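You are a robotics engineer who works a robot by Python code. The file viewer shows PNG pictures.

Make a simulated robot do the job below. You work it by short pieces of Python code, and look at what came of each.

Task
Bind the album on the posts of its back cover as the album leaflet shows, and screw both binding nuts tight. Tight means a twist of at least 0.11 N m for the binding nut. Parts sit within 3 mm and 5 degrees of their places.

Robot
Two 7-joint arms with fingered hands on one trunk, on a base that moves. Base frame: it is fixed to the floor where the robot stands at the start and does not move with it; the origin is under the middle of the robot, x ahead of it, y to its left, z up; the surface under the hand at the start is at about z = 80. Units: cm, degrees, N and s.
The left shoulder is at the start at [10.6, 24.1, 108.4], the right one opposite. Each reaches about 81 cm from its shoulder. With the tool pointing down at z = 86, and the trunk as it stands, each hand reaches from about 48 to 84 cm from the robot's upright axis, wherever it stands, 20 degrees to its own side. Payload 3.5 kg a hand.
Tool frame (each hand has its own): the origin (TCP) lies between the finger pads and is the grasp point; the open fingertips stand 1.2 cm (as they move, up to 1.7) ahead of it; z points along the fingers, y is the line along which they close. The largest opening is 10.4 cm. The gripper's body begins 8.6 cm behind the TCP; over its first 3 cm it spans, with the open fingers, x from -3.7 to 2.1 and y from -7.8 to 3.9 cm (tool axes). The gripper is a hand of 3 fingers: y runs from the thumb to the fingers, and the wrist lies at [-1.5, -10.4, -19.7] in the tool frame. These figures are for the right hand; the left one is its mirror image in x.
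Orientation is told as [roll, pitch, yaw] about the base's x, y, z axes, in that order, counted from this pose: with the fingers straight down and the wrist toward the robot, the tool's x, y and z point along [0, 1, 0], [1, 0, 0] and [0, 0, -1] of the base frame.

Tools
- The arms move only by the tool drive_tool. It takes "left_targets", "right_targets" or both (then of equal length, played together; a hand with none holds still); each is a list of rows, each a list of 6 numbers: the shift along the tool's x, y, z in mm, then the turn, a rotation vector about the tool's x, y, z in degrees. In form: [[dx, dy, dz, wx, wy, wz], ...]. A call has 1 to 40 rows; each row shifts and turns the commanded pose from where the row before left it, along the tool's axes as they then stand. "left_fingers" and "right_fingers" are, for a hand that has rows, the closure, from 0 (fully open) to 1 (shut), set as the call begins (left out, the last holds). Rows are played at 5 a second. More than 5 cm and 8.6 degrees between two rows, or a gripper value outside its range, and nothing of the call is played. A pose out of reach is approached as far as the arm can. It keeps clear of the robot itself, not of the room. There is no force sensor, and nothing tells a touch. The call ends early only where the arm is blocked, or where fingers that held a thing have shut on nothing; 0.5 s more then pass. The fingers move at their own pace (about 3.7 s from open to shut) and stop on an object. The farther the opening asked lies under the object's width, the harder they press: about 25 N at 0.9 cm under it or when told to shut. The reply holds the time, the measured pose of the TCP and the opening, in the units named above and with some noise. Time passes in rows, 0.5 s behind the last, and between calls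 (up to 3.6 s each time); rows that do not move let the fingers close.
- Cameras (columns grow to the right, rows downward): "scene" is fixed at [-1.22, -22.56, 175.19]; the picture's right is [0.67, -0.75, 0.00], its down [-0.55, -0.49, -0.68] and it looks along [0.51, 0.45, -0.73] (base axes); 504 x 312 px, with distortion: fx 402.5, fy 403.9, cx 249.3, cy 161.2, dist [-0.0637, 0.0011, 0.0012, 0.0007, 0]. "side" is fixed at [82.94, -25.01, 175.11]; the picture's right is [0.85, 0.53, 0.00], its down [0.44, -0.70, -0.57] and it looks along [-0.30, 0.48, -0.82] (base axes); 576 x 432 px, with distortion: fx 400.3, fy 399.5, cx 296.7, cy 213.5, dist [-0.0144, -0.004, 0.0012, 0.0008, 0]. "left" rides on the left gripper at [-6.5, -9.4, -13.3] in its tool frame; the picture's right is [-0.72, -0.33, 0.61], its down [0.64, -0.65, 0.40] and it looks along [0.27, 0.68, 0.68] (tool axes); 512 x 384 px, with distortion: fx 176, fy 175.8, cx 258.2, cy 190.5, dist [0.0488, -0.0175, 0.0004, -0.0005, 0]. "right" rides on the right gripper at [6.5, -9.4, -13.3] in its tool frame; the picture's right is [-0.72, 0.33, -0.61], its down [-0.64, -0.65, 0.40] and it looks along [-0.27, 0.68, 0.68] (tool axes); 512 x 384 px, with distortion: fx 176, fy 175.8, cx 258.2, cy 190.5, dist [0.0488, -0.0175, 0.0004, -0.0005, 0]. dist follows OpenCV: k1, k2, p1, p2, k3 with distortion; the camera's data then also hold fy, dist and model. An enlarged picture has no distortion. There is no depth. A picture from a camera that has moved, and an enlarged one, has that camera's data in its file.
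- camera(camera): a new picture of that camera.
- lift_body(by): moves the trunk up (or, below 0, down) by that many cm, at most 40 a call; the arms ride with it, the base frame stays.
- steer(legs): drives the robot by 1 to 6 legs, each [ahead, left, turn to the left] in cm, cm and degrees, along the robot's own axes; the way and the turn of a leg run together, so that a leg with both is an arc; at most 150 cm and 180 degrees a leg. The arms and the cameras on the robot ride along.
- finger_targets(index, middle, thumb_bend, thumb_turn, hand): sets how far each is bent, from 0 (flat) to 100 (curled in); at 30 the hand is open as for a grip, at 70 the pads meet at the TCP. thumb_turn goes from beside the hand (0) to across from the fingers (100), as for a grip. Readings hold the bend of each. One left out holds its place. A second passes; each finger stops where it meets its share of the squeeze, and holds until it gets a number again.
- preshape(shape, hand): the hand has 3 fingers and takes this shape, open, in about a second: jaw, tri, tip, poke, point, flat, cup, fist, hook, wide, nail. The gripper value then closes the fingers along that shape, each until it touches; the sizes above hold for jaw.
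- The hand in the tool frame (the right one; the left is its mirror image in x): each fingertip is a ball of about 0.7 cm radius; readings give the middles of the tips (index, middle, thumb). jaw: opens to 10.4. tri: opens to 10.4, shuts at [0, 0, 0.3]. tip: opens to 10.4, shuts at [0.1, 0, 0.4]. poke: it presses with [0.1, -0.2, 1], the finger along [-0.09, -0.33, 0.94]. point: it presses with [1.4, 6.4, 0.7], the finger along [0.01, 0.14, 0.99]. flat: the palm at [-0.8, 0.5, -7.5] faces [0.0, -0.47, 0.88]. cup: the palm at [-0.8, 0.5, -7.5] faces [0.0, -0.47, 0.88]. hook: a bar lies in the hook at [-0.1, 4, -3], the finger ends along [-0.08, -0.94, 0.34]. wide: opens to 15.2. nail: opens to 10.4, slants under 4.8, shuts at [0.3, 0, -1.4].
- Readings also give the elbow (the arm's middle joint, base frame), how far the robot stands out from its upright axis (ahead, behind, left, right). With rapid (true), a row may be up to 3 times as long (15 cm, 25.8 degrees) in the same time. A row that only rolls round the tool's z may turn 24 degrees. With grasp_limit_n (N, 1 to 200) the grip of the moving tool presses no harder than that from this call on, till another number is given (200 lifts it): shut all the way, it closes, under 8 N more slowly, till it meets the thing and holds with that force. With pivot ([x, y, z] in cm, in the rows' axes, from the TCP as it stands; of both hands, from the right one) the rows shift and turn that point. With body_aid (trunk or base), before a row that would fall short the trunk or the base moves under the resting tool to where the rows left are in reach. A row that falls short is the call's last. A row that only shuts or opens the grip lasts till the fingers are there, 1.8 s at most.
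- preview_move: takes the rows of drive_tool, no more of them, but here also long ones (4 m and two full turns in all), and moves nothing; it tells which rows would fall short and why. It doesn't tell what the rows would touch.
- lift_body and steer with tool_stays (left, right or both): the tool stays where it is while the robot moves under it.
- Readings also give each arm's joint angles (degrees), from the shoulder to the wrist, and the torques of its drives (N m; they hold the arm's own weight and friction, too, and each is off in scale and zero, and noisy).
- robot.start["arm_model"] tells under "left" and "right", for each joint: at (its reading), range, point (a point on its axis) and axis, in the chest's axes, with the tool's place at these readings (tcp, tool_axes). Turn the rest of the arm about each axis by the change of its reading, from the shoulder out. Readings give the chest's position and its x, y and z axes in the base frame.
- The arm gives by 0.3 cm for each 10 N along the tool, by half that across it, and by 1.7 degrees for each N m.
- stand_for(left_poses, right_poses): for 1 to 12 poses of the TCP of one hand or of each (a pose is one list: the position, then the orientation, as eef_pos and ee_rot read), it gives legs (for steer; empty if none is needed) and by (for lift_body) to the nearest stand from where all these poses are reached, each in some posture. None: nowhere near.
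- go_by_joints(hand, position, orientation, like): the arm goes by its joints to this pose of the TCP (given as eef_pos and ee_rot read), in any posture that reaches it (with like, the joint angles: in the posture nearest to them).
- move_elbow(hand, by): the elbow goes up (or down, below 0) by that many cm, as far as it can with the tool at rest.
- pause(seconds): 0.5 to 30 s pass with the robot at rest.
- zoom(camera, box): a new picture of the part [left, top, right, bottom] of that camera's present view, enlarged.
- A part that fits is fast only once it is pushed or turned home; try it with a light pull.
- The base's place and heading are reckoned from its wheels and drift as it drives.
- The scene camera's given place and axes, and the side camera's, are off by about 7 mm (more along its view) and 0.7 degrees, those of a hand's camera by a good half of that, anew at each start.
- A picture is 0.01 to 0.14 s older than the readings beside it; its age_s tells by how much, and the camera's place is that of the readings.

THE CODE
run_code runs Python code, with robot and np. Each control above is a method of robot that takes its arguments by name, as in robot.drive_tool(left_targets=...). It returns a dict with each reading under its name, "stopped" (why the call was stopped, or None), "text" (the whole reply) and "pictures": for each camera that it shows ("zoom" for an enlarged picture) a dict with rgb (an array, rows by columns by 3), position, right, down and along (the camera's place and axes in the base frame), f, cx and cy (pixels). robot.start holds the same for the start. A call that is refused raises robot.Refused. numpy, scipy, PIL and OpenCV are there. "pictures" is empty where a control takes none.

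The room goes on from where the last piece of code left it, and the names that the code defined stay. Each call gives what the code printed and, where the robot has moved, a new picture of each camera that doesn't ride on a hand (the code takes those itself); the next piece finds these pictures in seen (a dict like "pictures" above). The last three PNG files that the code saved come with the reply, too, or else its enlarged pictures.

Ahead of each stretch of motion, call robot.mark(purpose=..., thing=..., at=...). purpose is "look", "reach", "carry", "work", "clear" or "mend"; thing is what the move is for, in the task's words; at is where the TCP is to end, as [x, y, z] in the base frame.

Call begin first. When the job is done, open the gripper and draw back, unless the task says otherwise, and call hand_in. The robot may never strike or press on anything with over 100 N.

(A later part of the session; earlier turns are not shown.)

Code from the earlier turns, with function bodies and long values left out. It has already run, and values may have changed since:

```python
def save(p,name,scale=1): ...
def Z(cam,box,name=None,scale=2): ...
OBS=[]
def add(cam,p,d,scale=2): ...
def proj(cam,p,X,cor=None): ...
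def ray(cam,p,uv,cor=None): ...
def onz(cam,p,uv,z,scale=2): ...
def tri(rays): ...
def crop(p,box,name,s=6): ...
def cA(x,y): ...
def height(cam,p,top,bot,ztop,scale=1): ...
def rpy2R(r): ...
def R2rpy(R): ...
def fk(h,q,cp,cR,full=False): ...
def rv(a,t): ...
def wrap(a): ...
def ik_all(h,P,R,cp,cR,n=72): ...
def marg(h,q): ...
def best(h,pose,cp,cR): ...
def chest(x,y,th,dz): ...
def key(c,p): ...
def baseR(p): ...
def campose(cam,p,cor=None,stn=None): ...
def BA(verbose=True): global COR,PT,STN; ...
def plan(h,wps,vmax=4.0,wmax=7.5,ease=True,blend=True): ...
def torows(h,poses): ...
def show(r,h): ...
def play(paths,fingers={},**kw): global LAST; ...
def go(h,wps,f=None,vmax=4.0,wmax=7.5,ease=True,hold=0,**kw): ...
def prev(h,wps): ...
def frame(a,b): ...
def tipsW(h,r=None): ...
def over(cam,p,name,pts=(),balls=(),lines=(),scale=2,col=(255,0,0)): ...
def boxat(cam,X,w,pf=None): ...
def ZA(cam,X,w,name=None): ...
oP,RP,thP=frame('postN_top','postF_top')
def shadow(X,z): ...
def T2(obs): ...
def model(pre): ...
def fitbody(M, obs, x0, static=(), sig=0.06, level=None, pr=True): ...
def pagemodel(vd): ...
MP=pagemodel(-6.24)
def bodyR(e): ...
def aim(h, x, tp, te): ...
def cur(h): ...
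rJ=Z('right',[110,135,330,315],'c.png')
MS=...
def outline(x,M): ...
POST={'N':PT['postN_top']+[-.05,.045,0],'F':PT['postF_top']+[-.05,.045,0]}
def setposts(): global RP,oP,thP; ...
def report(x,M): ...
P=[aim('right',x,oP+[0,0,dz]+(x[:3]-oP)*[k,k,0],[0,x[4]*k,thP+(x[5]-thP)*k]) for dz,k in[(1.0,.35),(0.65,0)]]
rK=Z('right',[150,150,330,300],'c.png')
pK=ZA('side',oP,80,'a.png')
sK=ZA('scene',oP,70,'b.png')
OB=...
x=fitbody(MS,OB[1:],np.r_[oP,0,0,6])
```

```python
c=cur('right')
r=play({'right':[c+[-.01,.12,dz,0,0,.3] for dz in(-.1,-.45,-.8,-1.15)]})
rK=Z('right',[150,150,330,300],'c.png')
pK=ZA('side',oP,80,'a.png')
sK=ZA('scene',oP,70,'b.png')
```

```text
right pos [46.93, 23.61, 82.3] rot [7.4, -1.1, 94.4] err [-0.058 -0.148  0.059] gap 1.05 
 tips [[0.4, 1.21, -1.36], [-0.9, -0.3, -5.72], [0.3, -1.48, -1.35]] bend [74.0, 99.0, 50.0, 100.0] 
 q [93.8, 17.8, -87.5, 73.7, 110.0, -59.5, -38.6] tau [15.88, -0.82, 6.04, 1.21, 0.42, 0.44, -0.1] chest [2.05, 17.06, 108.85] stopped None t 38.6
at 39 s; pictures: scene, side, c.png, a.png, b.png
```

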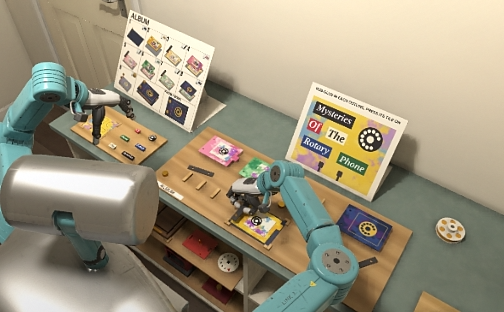

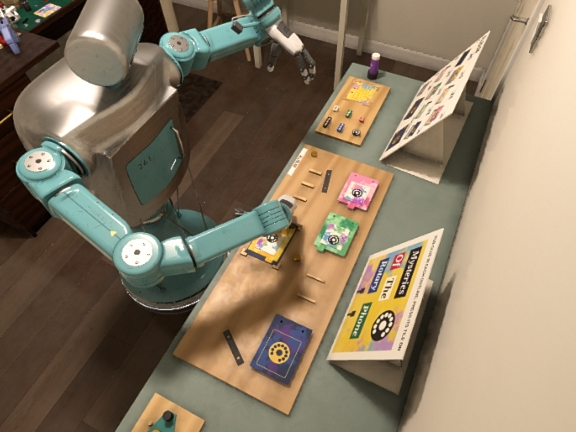

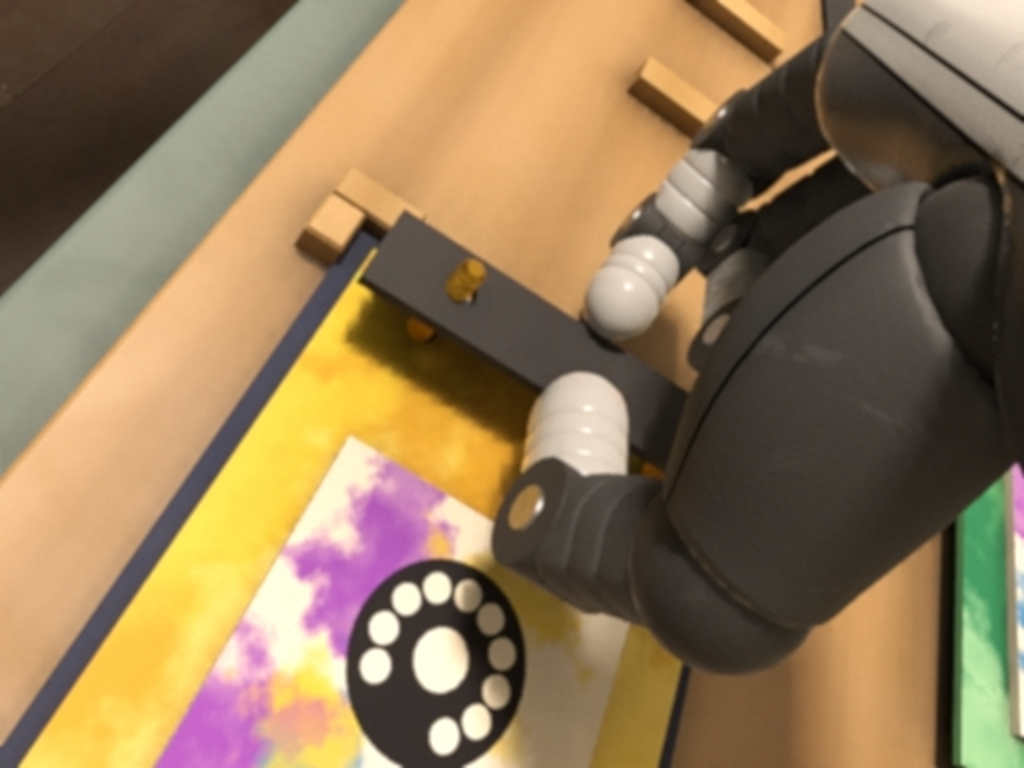

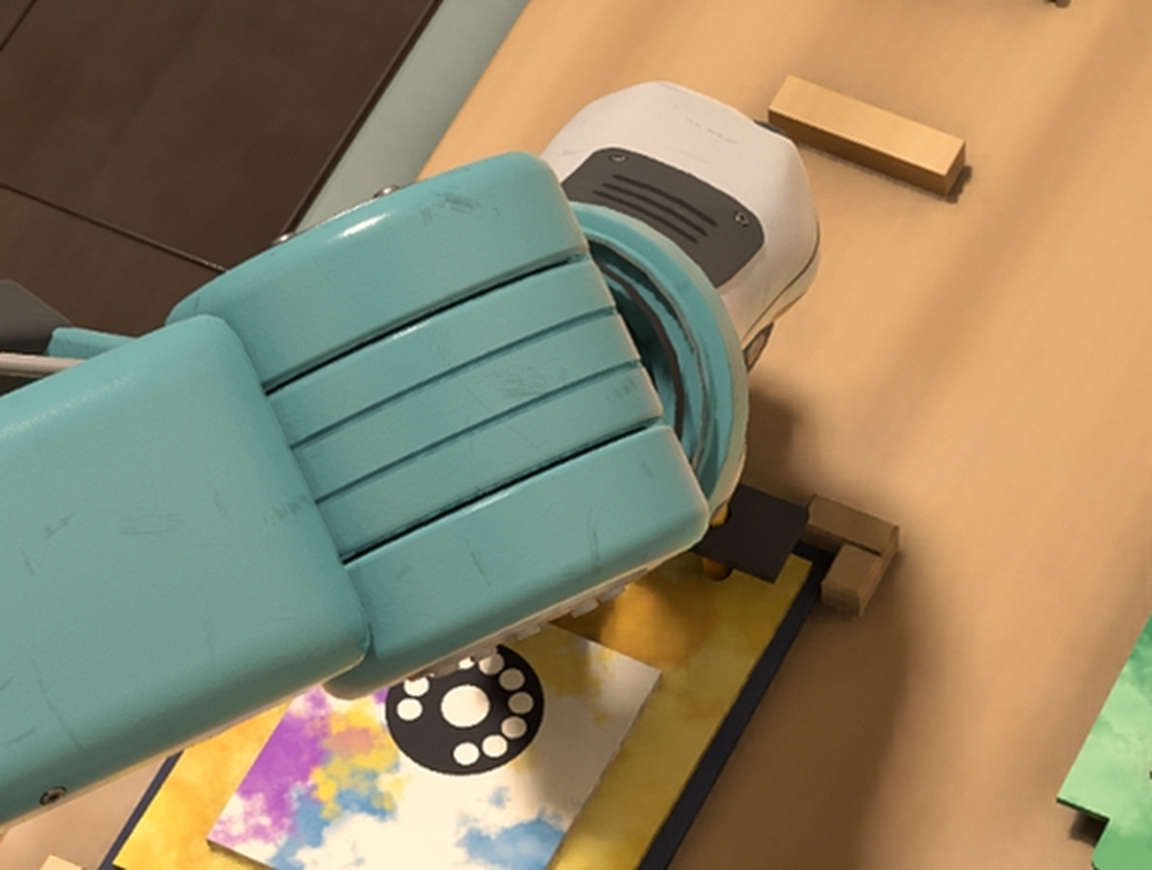

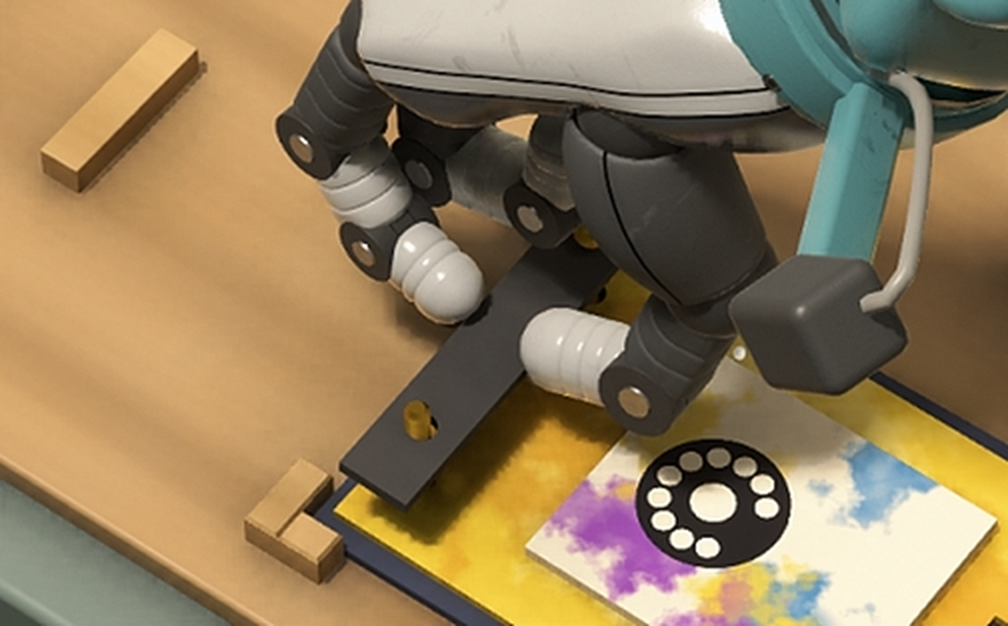

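```python
c=cur('right')
r=play({'right':[c+[-.03,.1,dz,0,0,0] for dz in(-.4,-.85,-1.15)]})
robot.mark(purpose='clear',thing='first spacer strip',at=[47,23.7,85.0])
r=play({'right':[cur('right')]},{'right':0.75})
rK=Z('right',[150,150,330,300],'c.png')
sK=ZA('scene',oP,70,'b.png')
PT_old=dict(PT); BA()
for n in ['postN_top','postF_top','Y2_dial','P_hN','P_hF','nut1_top','nut2_top','S2_h1']: print(n,PT[n],PT[n]-PT_old[n])
```

```text
right pos [46.78, 23.73, 81.03] rot [7.6, -0.9, 94.5] err [-0.178 -0.128 -0.061] gap 0.94 
 tips [[0.3, 1.17, -1.3], [-0.9, -0.3, -5.72], [0.27, -1.48, -1.55]] bend [74.0, 99.0, 50.0, 100.0] 
 q [92.5, 17.3, -87.6, 72.8, 109.4, -58.9, -39.4] tau [15.39, -1.6, 5.77, 0.87, 0.37, 0.61, -0.14] chest [2.05, 17.05, 108.85] stopped None t 39.6
right pos [46.78, 23.75, 81.01] rot [7.6, -1.0, 94.3] err [-0.178 -0.108 -0.081] gap 2.61 
 tips [[0.1, 2.0, -1.34], [-0.92, -0.34, -4.69], [0.17, -2.08, -1.52]] bend [71.0, 93.0, 50.0, 100.0] 
 q [92.5, 17.3, -87.6, 72.8, 109.4, -58.8, -39.4] tau [16.09, -0.76, 6.14, 1.21, 0.46, 0.42, -0.1] chest [2.05, 17.06, 108.85] stopped None t 41.0
rms 0.6723867719587817
('scene', 'G_FR') [ 0.083 -2.525]
side [ 0.439  0.372 -0.301 -0.174 -0.455  0.282] [0.191 0.16  0.202 0.055 0.101 0.106]
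scene [ 0.232  0.219 -0.645 -0.141 -0.254 -0.403] [0.186 0.178 0.191 0.062 0.1   0.093]
left [ 0.12  -0.109  0.061  0.021 -0.075  0.328] [0.141 0.115 0.152 0.1   0.083 0.093]
right [ 0.176  0.159 -0.11  -0.089  0.298 -0.133] [0.123 0.097 0.135 0.09  0.08  0.09 ]
odo [ 0.147 -0.094  0.003] post sd [0.053 0.055 0.198]
left [ 22.6   45.84 119.23] [ 0.017 -0.034  0.064  0.001 -0.017 -0.039]
left [ 32.07  26.48 119.34] [-0.01   0.027 -0.066  0.012  0.018  0.031]
right [ 30.8   21.02 134.43] [0.014 0.067 0.02  0.033 0.003 0.053]
right [37.3  24.45 95.24] [ 0.033 -0.058  0.03   0.025 -0.026 -0.021]
right [ 37.52   0.98 134.32] [ 0.016 -0.03   0.025 -0.037 -0.007 -0.031]
right [42.3  13.64 97.32] [ 0.012  0.02   0.03   0.009 -0.028 -0.082]
right [53.59 17.71 98.15] [-0.091  0.016 -0.101 -0.005  0.041  0.077]
postN_top [44.104 23.114 83.685] [ 0.051 -0.205 -0.135]
postF_top [49.659 23.759 83.681] [ 0.062 -0.205 -0.136]
Y2_dial [47.405 18.412 81.559] [ 0.066 -0.249 -0.115]
P_hN [56.583 49.767 81.661] [ 0.076 -0.144 -0.154]
P_hF [62.152 50.411 81.659] [ 0.086 -0.145 -0.155]
nut1_top [56.371 16.796 81.983] [ 0.067 -0.218 -0.145]
nut2_top [41.436 50.853 81.975] [ 0.049 -0.138 -0.144]
S2_h1 [53.553 -9.344 80.997] [ 0.062 -0.275 -0.136]
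at 41 s; pictures: scene, side, c.png, b.png
```

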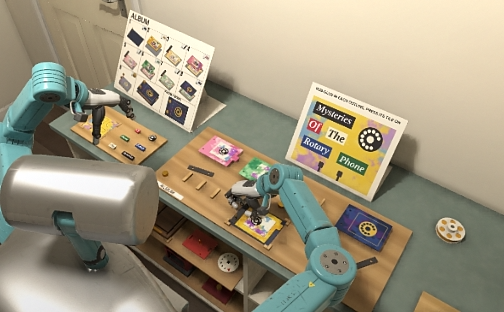

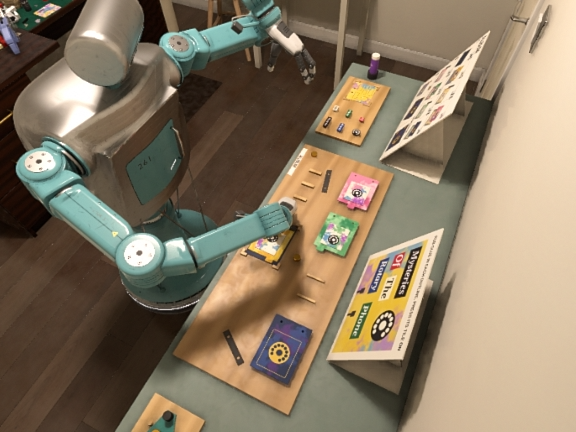

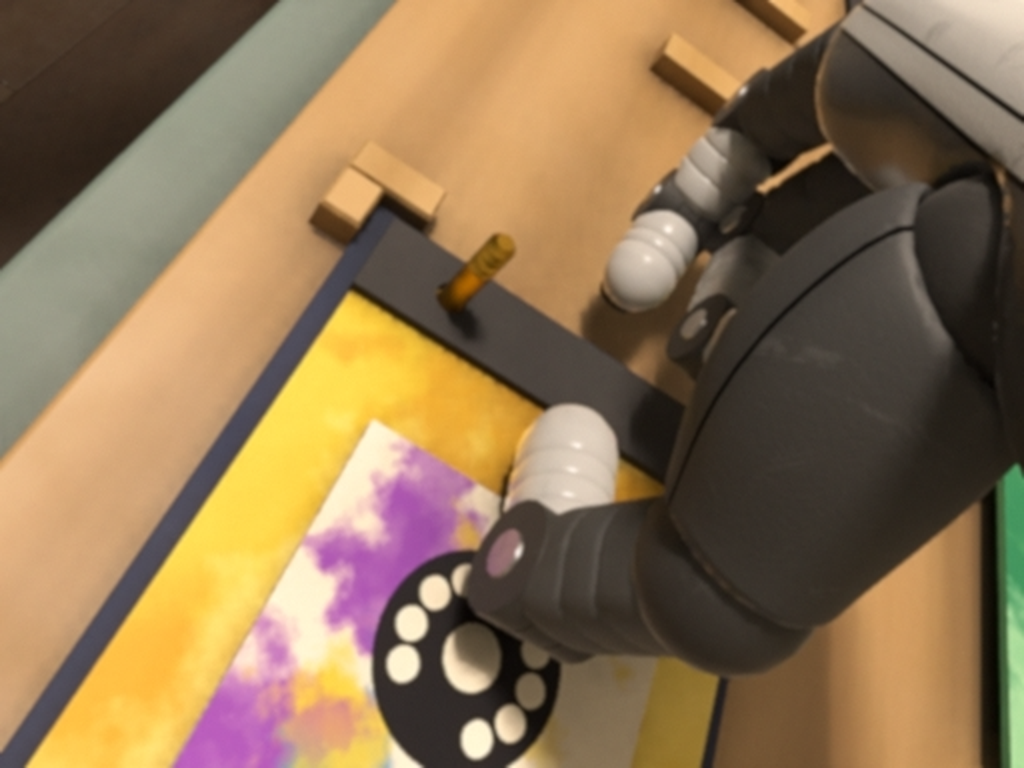

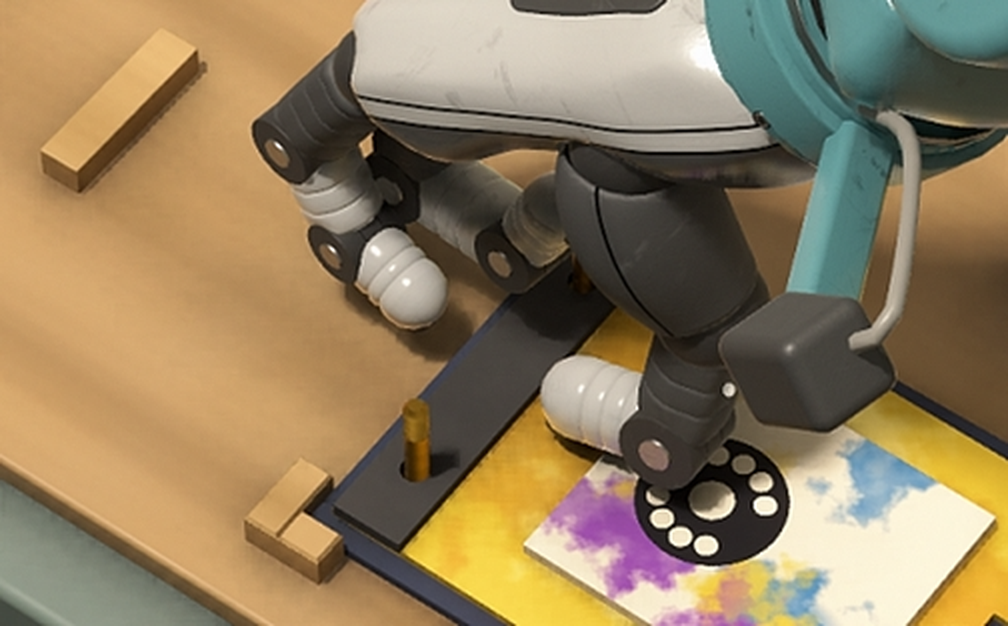

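```python
for a in 'NF': POST[a]=PT['post%s_top'%a]+[-.05,.045,0]
setposts()
oS,RS,thS=frame('S2_h1','S2_h2'); yw=thS+90; g=oS-rpy2R([0,0,yw])@[0.33,-0.08,0]; print(oS,yw,g)
o,Rf,th=frame('P_hN','P_hF'); gP=o+Rf@[0,-5.45,0]; print(gP,th)
c=cur('right')
pr=plan('right',[c+[0,0,4,-3,0,0],[g[0]-1,g[1]+5,86,0,-1,yw+5],[g[0]+.1,g[1]+.1,82.5,0,-1,yw]],vmax=3.6)
pl=plan('left',[[gP[0]-3,gP[1]+1,90,0,-.7,th],[gP[0],gP[1],84.3,0,-.7,th]],vmax=3.3)
print(len(pr),len(pl))
print(robot.preview_move(left_targets=torows('left',pl))['text'])
robot.mark(purpose='reach',thing='pink page',at=[float(gP[0]),float(gP[1]),81.85])
r=play({'right':pr,'left':pl},{'left':0.03})
lF=ZA('left',gP,200); over('left',lF,'a.png',[PT[n] for n in PT if n.startswith('P_')],tipsW('left'))
pH=ZA('side',gP,80); over('side',pH,'b.png',[],tipsW('left'))
sF=ZA('scene',gP+[0,0,1],70); over('scene',sF,'c.png',[],tipsW('left'))
```

```text
[ 56.006 -10.693  80.995] 61.18849103670392 [ 56.334 -10.782  80.995]
[59.994 44.675 81.66 ] 6.5973555993366
13 13
every row is in reach
left fingertips at the last pose, as now bent (base frame): [[65.7, 44.7, 84.1], [65.6, 46.4, 84.0], [54.1, 43.9, 84.1]]
right pos [56.19, -10.92, 82.46] rot [-0.2, -0.9, 61.1] err [-0.244 -0.238 -0.04 ] gap 2.61 
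 tips [[0.1, 2.0, -1.34], [-0.92, -0.34, -4.69], [0.17, -2.08, -1.52]] bend [71.0, 93.0, 50.0, 100.0] 
 q [92.1, 61.3, -84.7, 79.5, 111.9, -55.1, -46.5] tau [13.36, 0.73, 6.21, 0.74, 0.31, 0.48, -0.08] chest [2.16, 16.94, 108.88] stopped None t 44.2
left pos [60.05, 44.69, 84.3] rot [0.0, -0.6, 6.5] err [0.056 0.015 0.   ] gap 9.8 
 tips [[-0.59, 5.69, 0.3], [1.06, 5.81, 0.46], [0.06, -5.81, 0.22]] bend [31.0, 31.0, 33.0, 98.0] 
 q [76.3, 30.1, -52.3, 79.9, 38.9, -76.2, 37.3] tau [13.77, 0.97, 4.0, 3.03, -0.24, 0.55, 0.04] chest [2.16, 16.94, 108.88] stopped None t 44.2
at 44 s; pictures: scene, side, a.png, b.png, c.png
```

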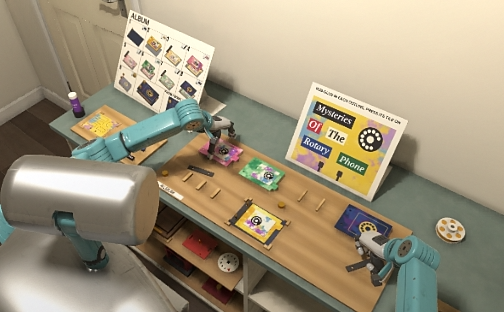

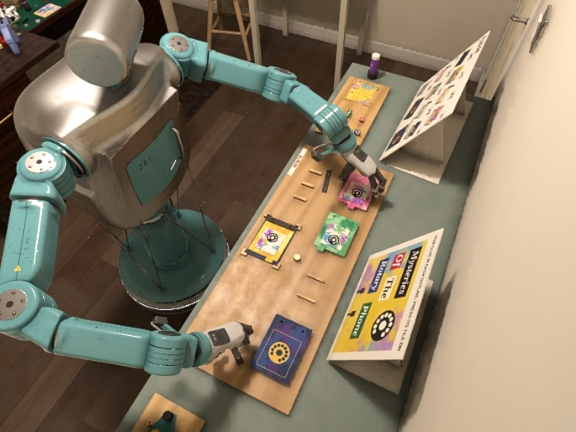

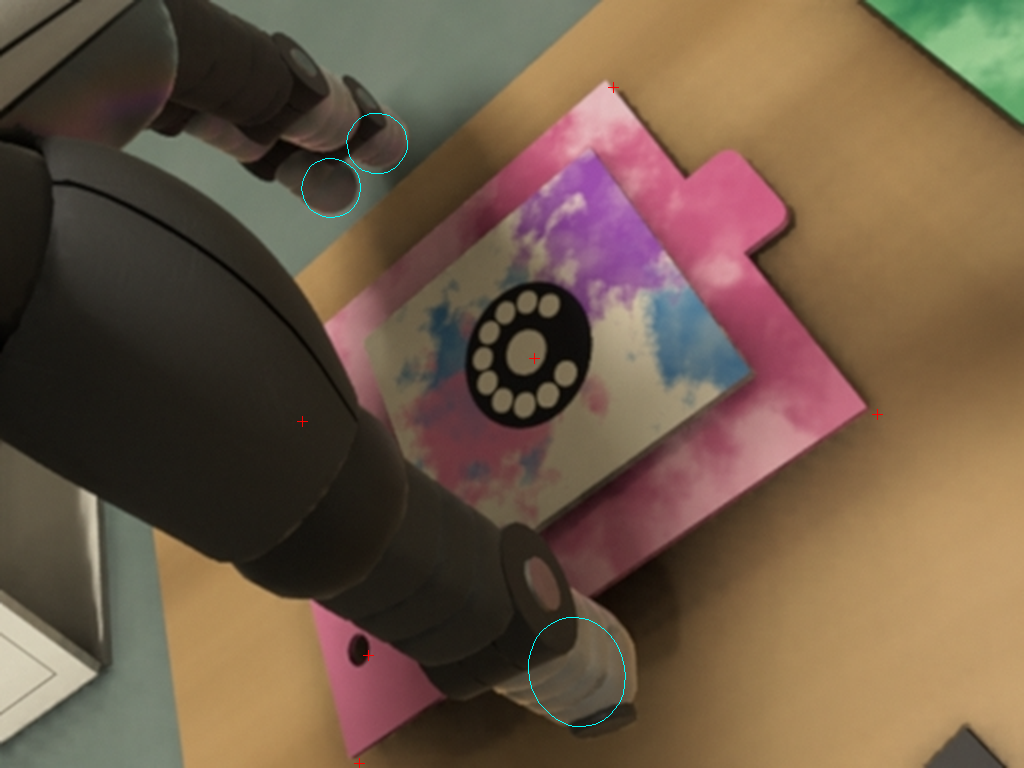

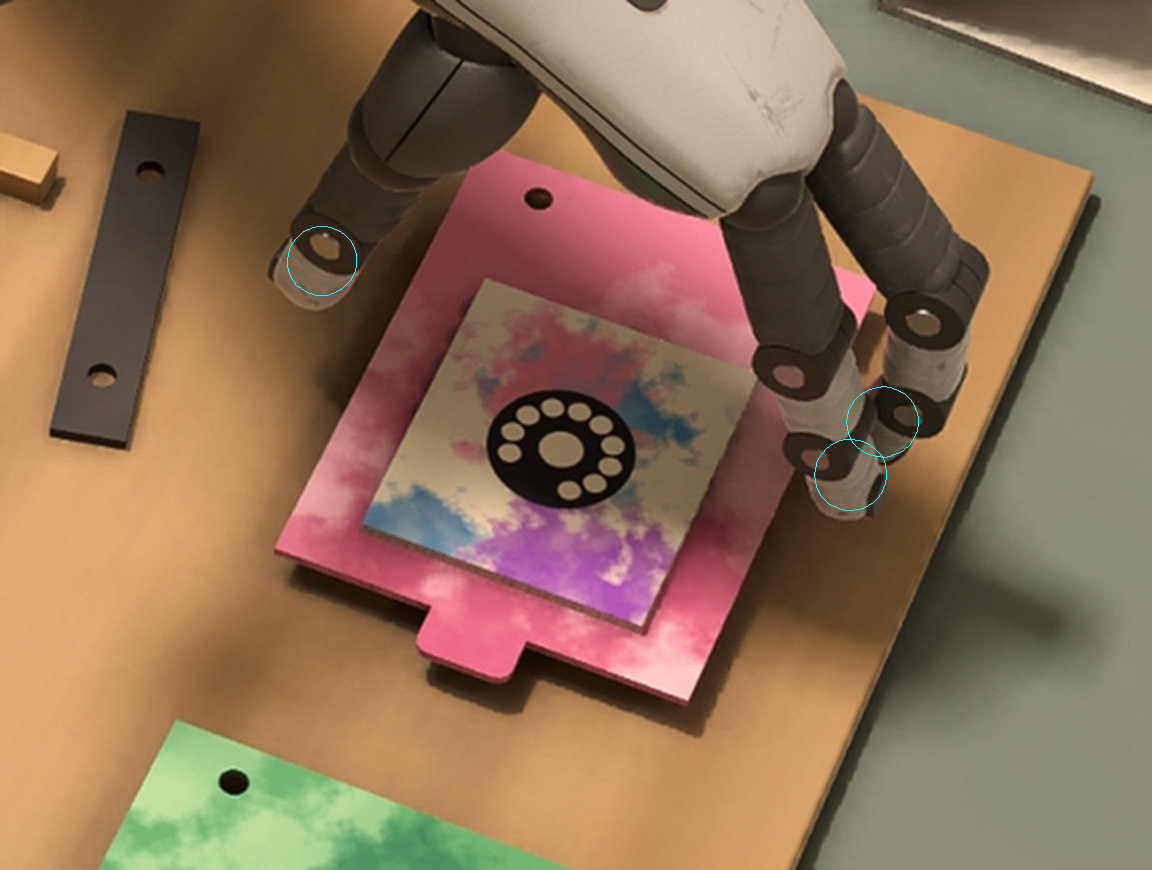

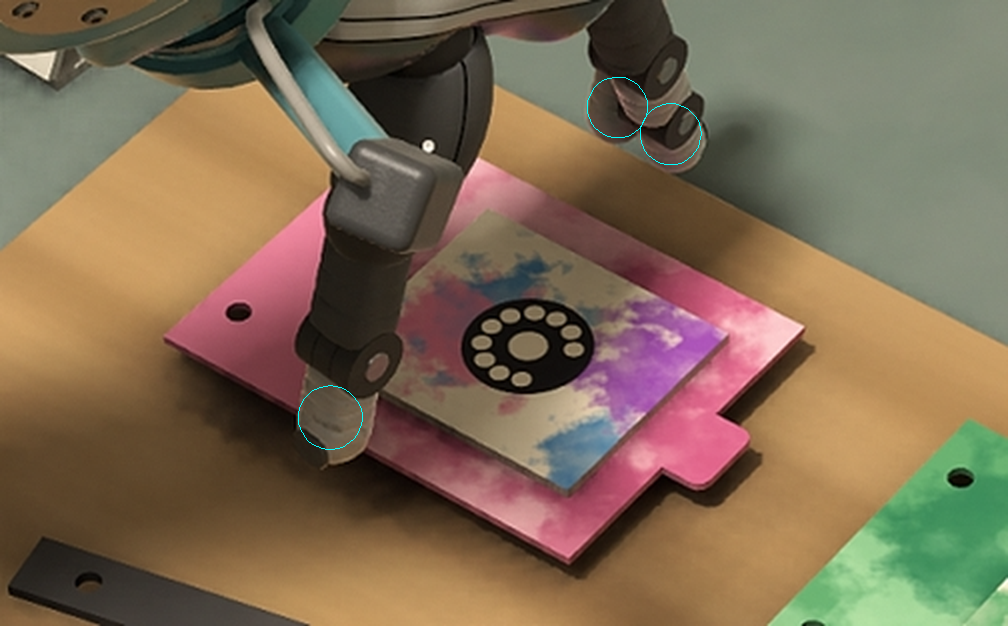

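```python
add('left',lF,dict(P_dial=(526,352),P_FR=(607,79),P_NR=(867,406),P_NL=(351,759),P_hN=(359.5,650)))
pP=ZA('side',oP+[0,-3,-1],80,'a.png'); sP=ZA('scene',oP+[0,-3,-1],70,'b.png')
r=go('left',[[gP[0]+.06,gP[1]+.05,81.68,0,-.7,th+.1]],vmax=1.0)
lG=Z('left',[180,150,380,320]); over('left',lG,'c.png',[PT[n] for n in PT if n.startswith('P_')],tipsW('left'))
```

```text
left pos [60.05, 44.41, 81.94] rot [-0.1, -1.0, 6.5] err [-0.004 -0.315  0.26 ] gap 9.76 
 tips [[-0.59, 5.69, 0.3], [1.06, 5.81, 0.46], [0.06, -5.81, 0.22]] bend [31.0, 31.0, 33.0, 98.0] 
 q [73.8, 29.9, -52.8, 79.2, 37.0, -73.2, 37.9] tau [11.97, 1.3, 3.07, 2.14, -0.11, 0.13, 0.01] chest [2.14, 16.93, 108.89] stopped None t 45.4
at 45 s; pictures: scene, side, a.png, b.png, c.png
```

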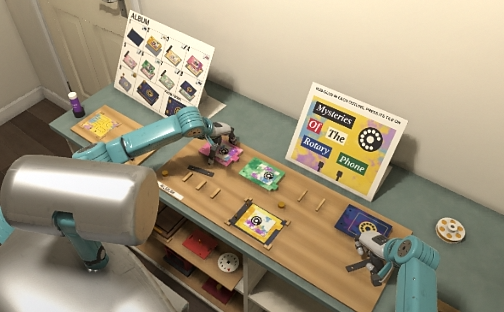

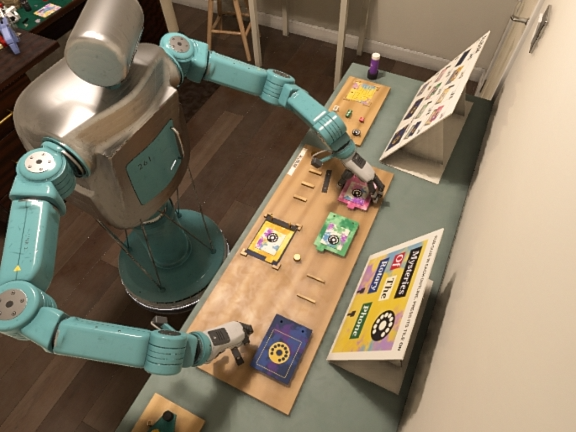

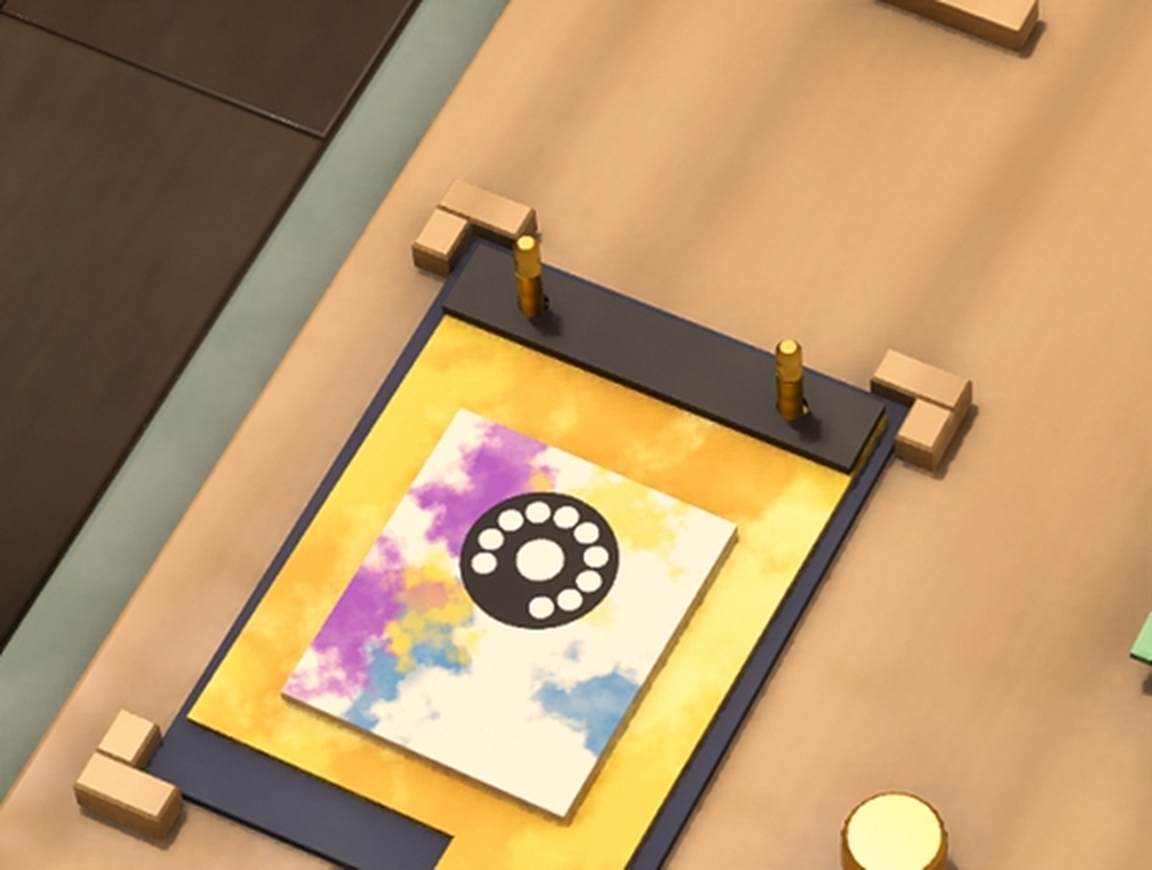

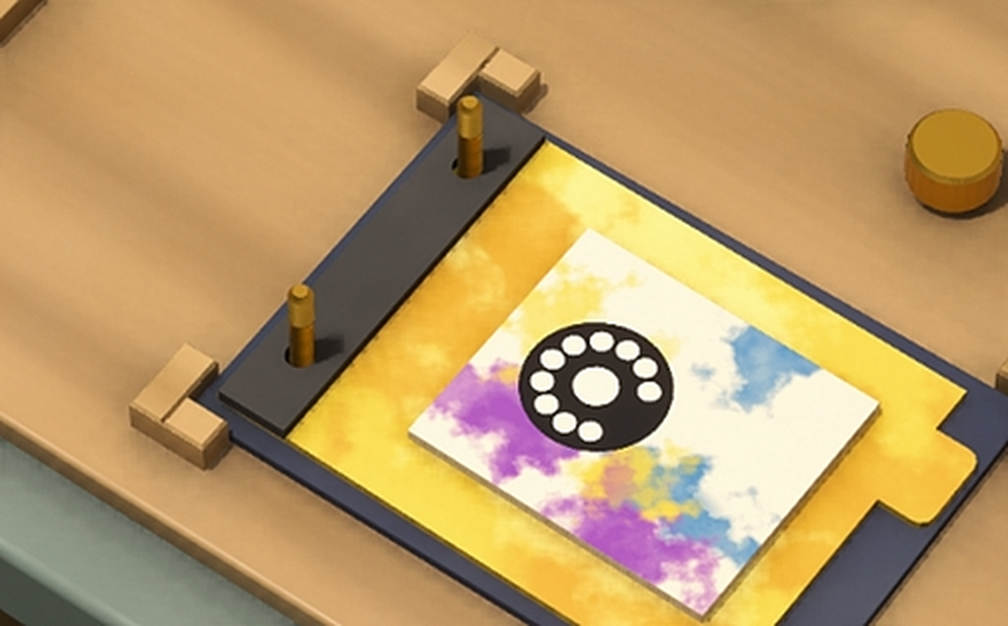

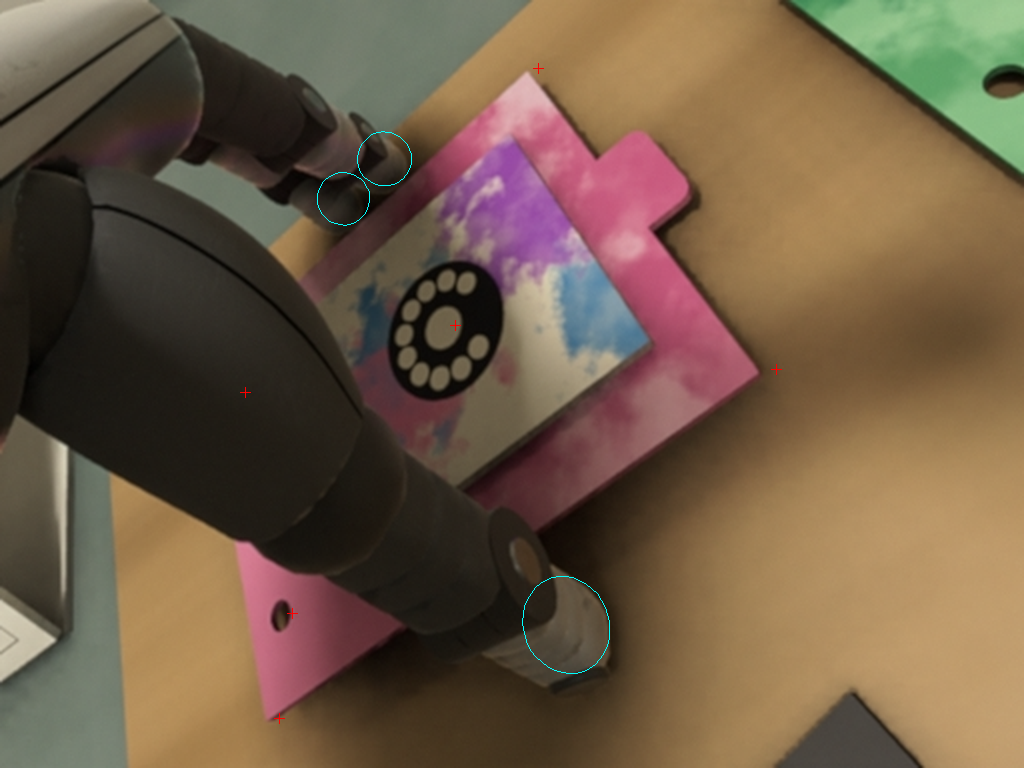

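```python
for a,u,v in(('N',(526.5,243.5),(300,290)),('F',(789,346.5),(469.5,102))):
    X,e=T2([('side',pP,u),('scene',sP,v)]); print(a,X,e,X-POST[a]); POST[a]=X
setposts()
add('left',lG,dict(P_dial=(443,328),P_FR=(528,70),P_NR=(759,372),P_NL=(269,721),P_hN=(281.5,616),G_hN=(1004,81)))
c=cur('left')
r=go('left',[c+[0,0,.03,0,0,0]],f=0.3,hold=5,grasp_limit_n=5)
lG=Z('left',[180,150,380,320],'c.png')
if 8.0<r['left_finger_gap']<8.9:
    robot.mark(purpose='carry',thing='pink page',at=[47.5,17.9,82.2])
    c=cur('left'); r=go('left',[c+[0,0,2.6,0,0,0]],vmax=.8)
    lH=Z('left',[180,150,380,320],'c.png')
pH=ZA('side',gP+[0,0,2],80,'a.png')
sF=ZA('scene',gP+[0,0,2],70,'b.png')
```

```text
N [44.099 23.178 83.704] [0.007, 0.007] [0.045 0.018 0.019]
F [49.649 23.83  83.696] [0.004, 0.004] [0.04  0.025 0.015]
left pos [60.05, 44.6, 81.87] rot [-0.1, -0.9, 6.5] err [-0.004 -0.125  0.16 ] gap 8.22 
 tips [[-0.64, 4.98, 0.41], [1.07, 4.86, 0.4], [0.01, -4.91, 0.35]] bend [37.0, 38.0, 39.0, 98.0] 
 q [73.9, 29.9, -52.7, 79.2, 37.1, -73.3, 37.8] tau [12.15, 0.4, 2.53, 1.69, 0.11, 0.05, -0.07] chest [2.13, 16.93, 108.88] stopped None t 47.3
left pos [60.03, 44.74, 84.35] rot [0.0, -0.6, 6.4] err [-0.024  0.015  0.04 ] gap 8.23 
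 tips [[-0.64, 4.98, 0.41], [1.07, 4.86, 0.4], [0.0, -4.73, 0.29]] bend [37.0, 38.0, 39.0, 98.0] 
 q [76.2, 29.8, -51.7, 79.8, 38.5, -76.4, 37.1] tau [14.66, 0.05, 3.99, 2.55, -0.13, 0.46, -0.05] chest [2.16, 16.94, 108.88] stopped None t 48.6
at 49 s; pictures: scene, side, c.png, a.png, b.png
```

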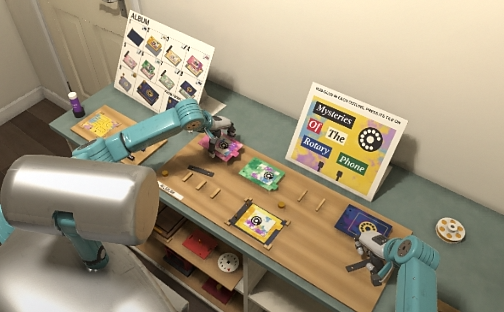

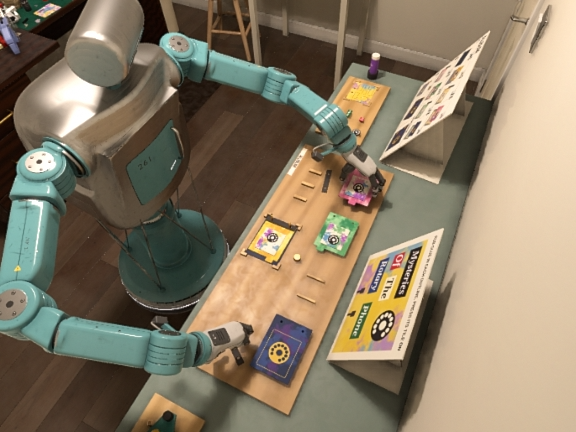

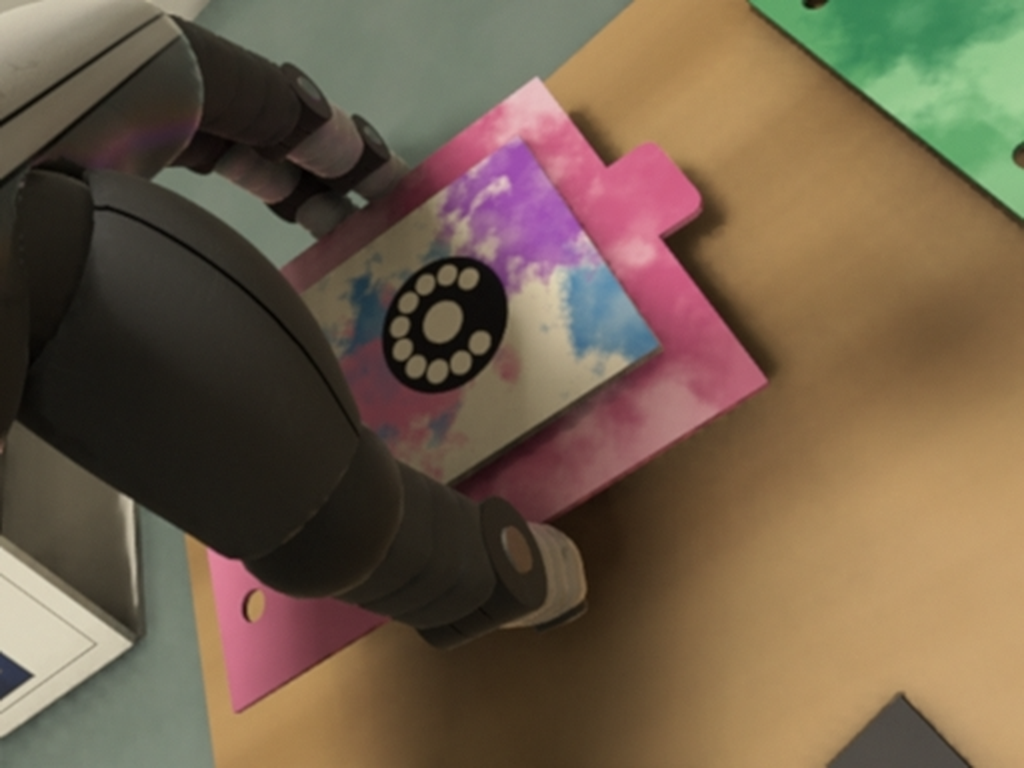

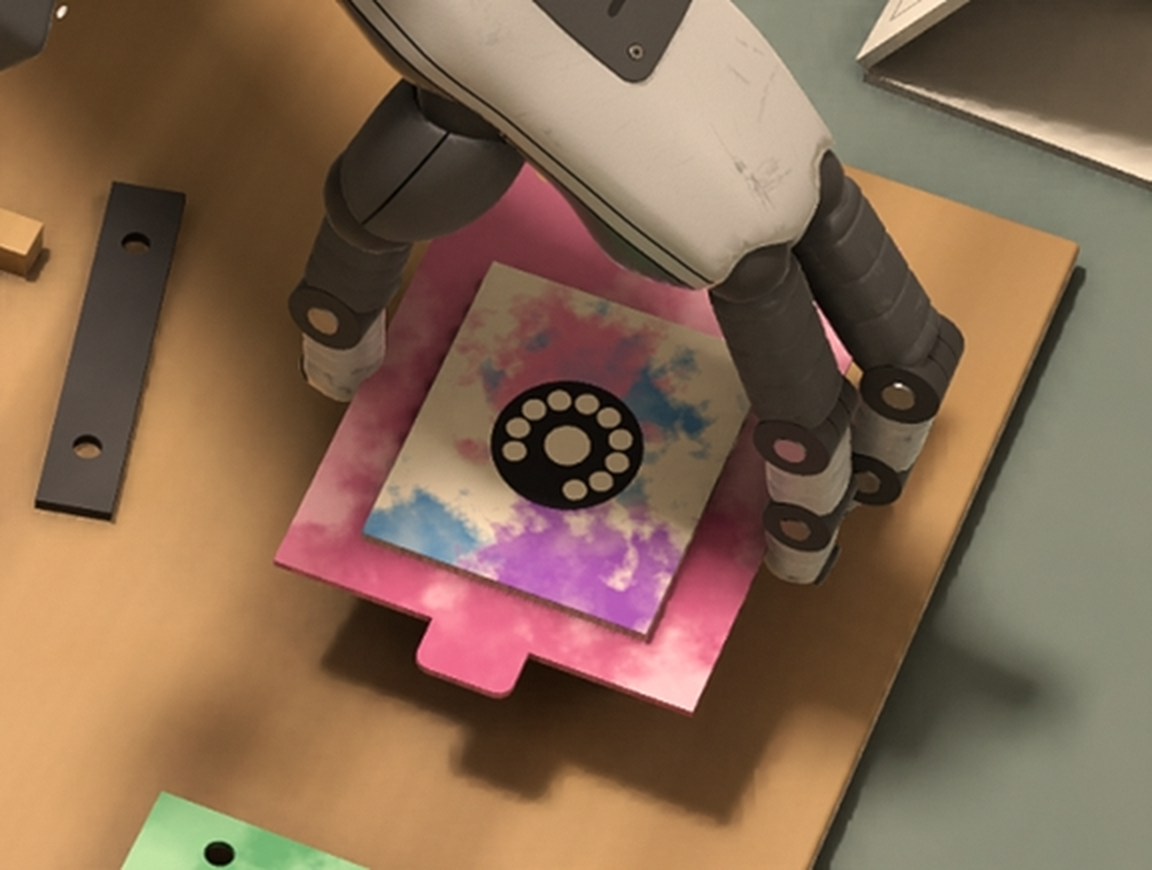

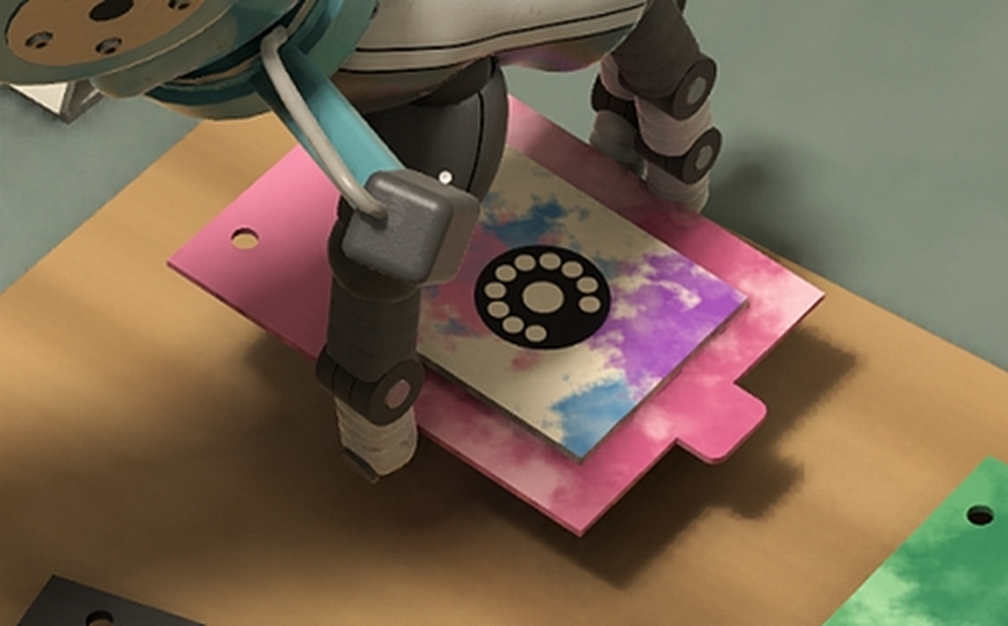

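```python
OB=[('left',lH,dict(hN=(253,605),NL=(236,712),FR=(536,76),NR=(768,380),dial=(442.5,322))),('side',pH,dict(NR=(273,561),FR=(693,711),dial=(567,445))),('scene',sF,dict(hN=(245.5,237.5),NL=(166,264),NR=(579,533),FR=(827,294),dial=(542.5,297)))]
x=fitbody(MP,OB,[59,50,84.5,0,0,6],sig=.2)
x[3]*=.6
w=aim('left',x,oP+[0,0,1.0],[0,0,thP]); print(w)
c=cur('left')
W=[c+(w-c)*.1+[0,0,1.6,0,0,0],c+(w-c)*.93+[0,0,1.7,0,0,0],w]
prev('left',W)
r=go('left',W,vmax=3.2)
lH=Z('left',[180,150,400,320],'c.png')
pH=ZA('side',oP+[0,-4,0],90,'a.png')
sF=ZA('scene',oP+[0,-4,0],80,'b.png')
```

```text
body [59.569 50.045 85.054  7.104 -1.523  5.976] sd [0.014 0.012 0.024 0.139 0.165 0.084] 
stn [-0.008 -0.144 -0.043  0.003  0.004 -0.053] res [ 1.  -0.2 -0.8 -0.1  0.2 -0.3 -0.1  0.9 -0.1 -0.6  0.7  0.1 -1.1 -0.8  0.6 -0.7 -0.4  3.   2.  -2.8  2.2  0.  -3.  -0.4  0.4  1.2 -0.  -0.7 -0.2  0.   0.1
 -0.8]
[47.412 18.148 84.357 -4.243  0.874  7.36 ]
every row is in reach
left fingertips at the last pose, as now bent (base frame): [[52.4, 18.1, 84.0], [52.1, 19.7, 83.8], [42.6, 17.4, 84.2]]
left pos [47.3, 17.98, 84.42] rot [-4.1, 0.9, 7.3] err [-0.112 -0.168  0.063] gap 8.45 
 tips [[-0.64, 4.98, 0.41], [1.07, 4.86, 0.4], [0.1, -4.88, 0.24]] bend [37.0, 38.0, 38.0, 99.0] 
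 q [77.6, 6.9, -69.5, 100.0, 29.5, -99.7, 76.9] tau [12.08, -2.84, 4.29, 2.17, -0.4, 0.36, -0.05] chest [1.95, 17.04, 109.01] stopped None t 51.3
at 51 s; pictures: scene, side, c.png, a.png, b.png
```

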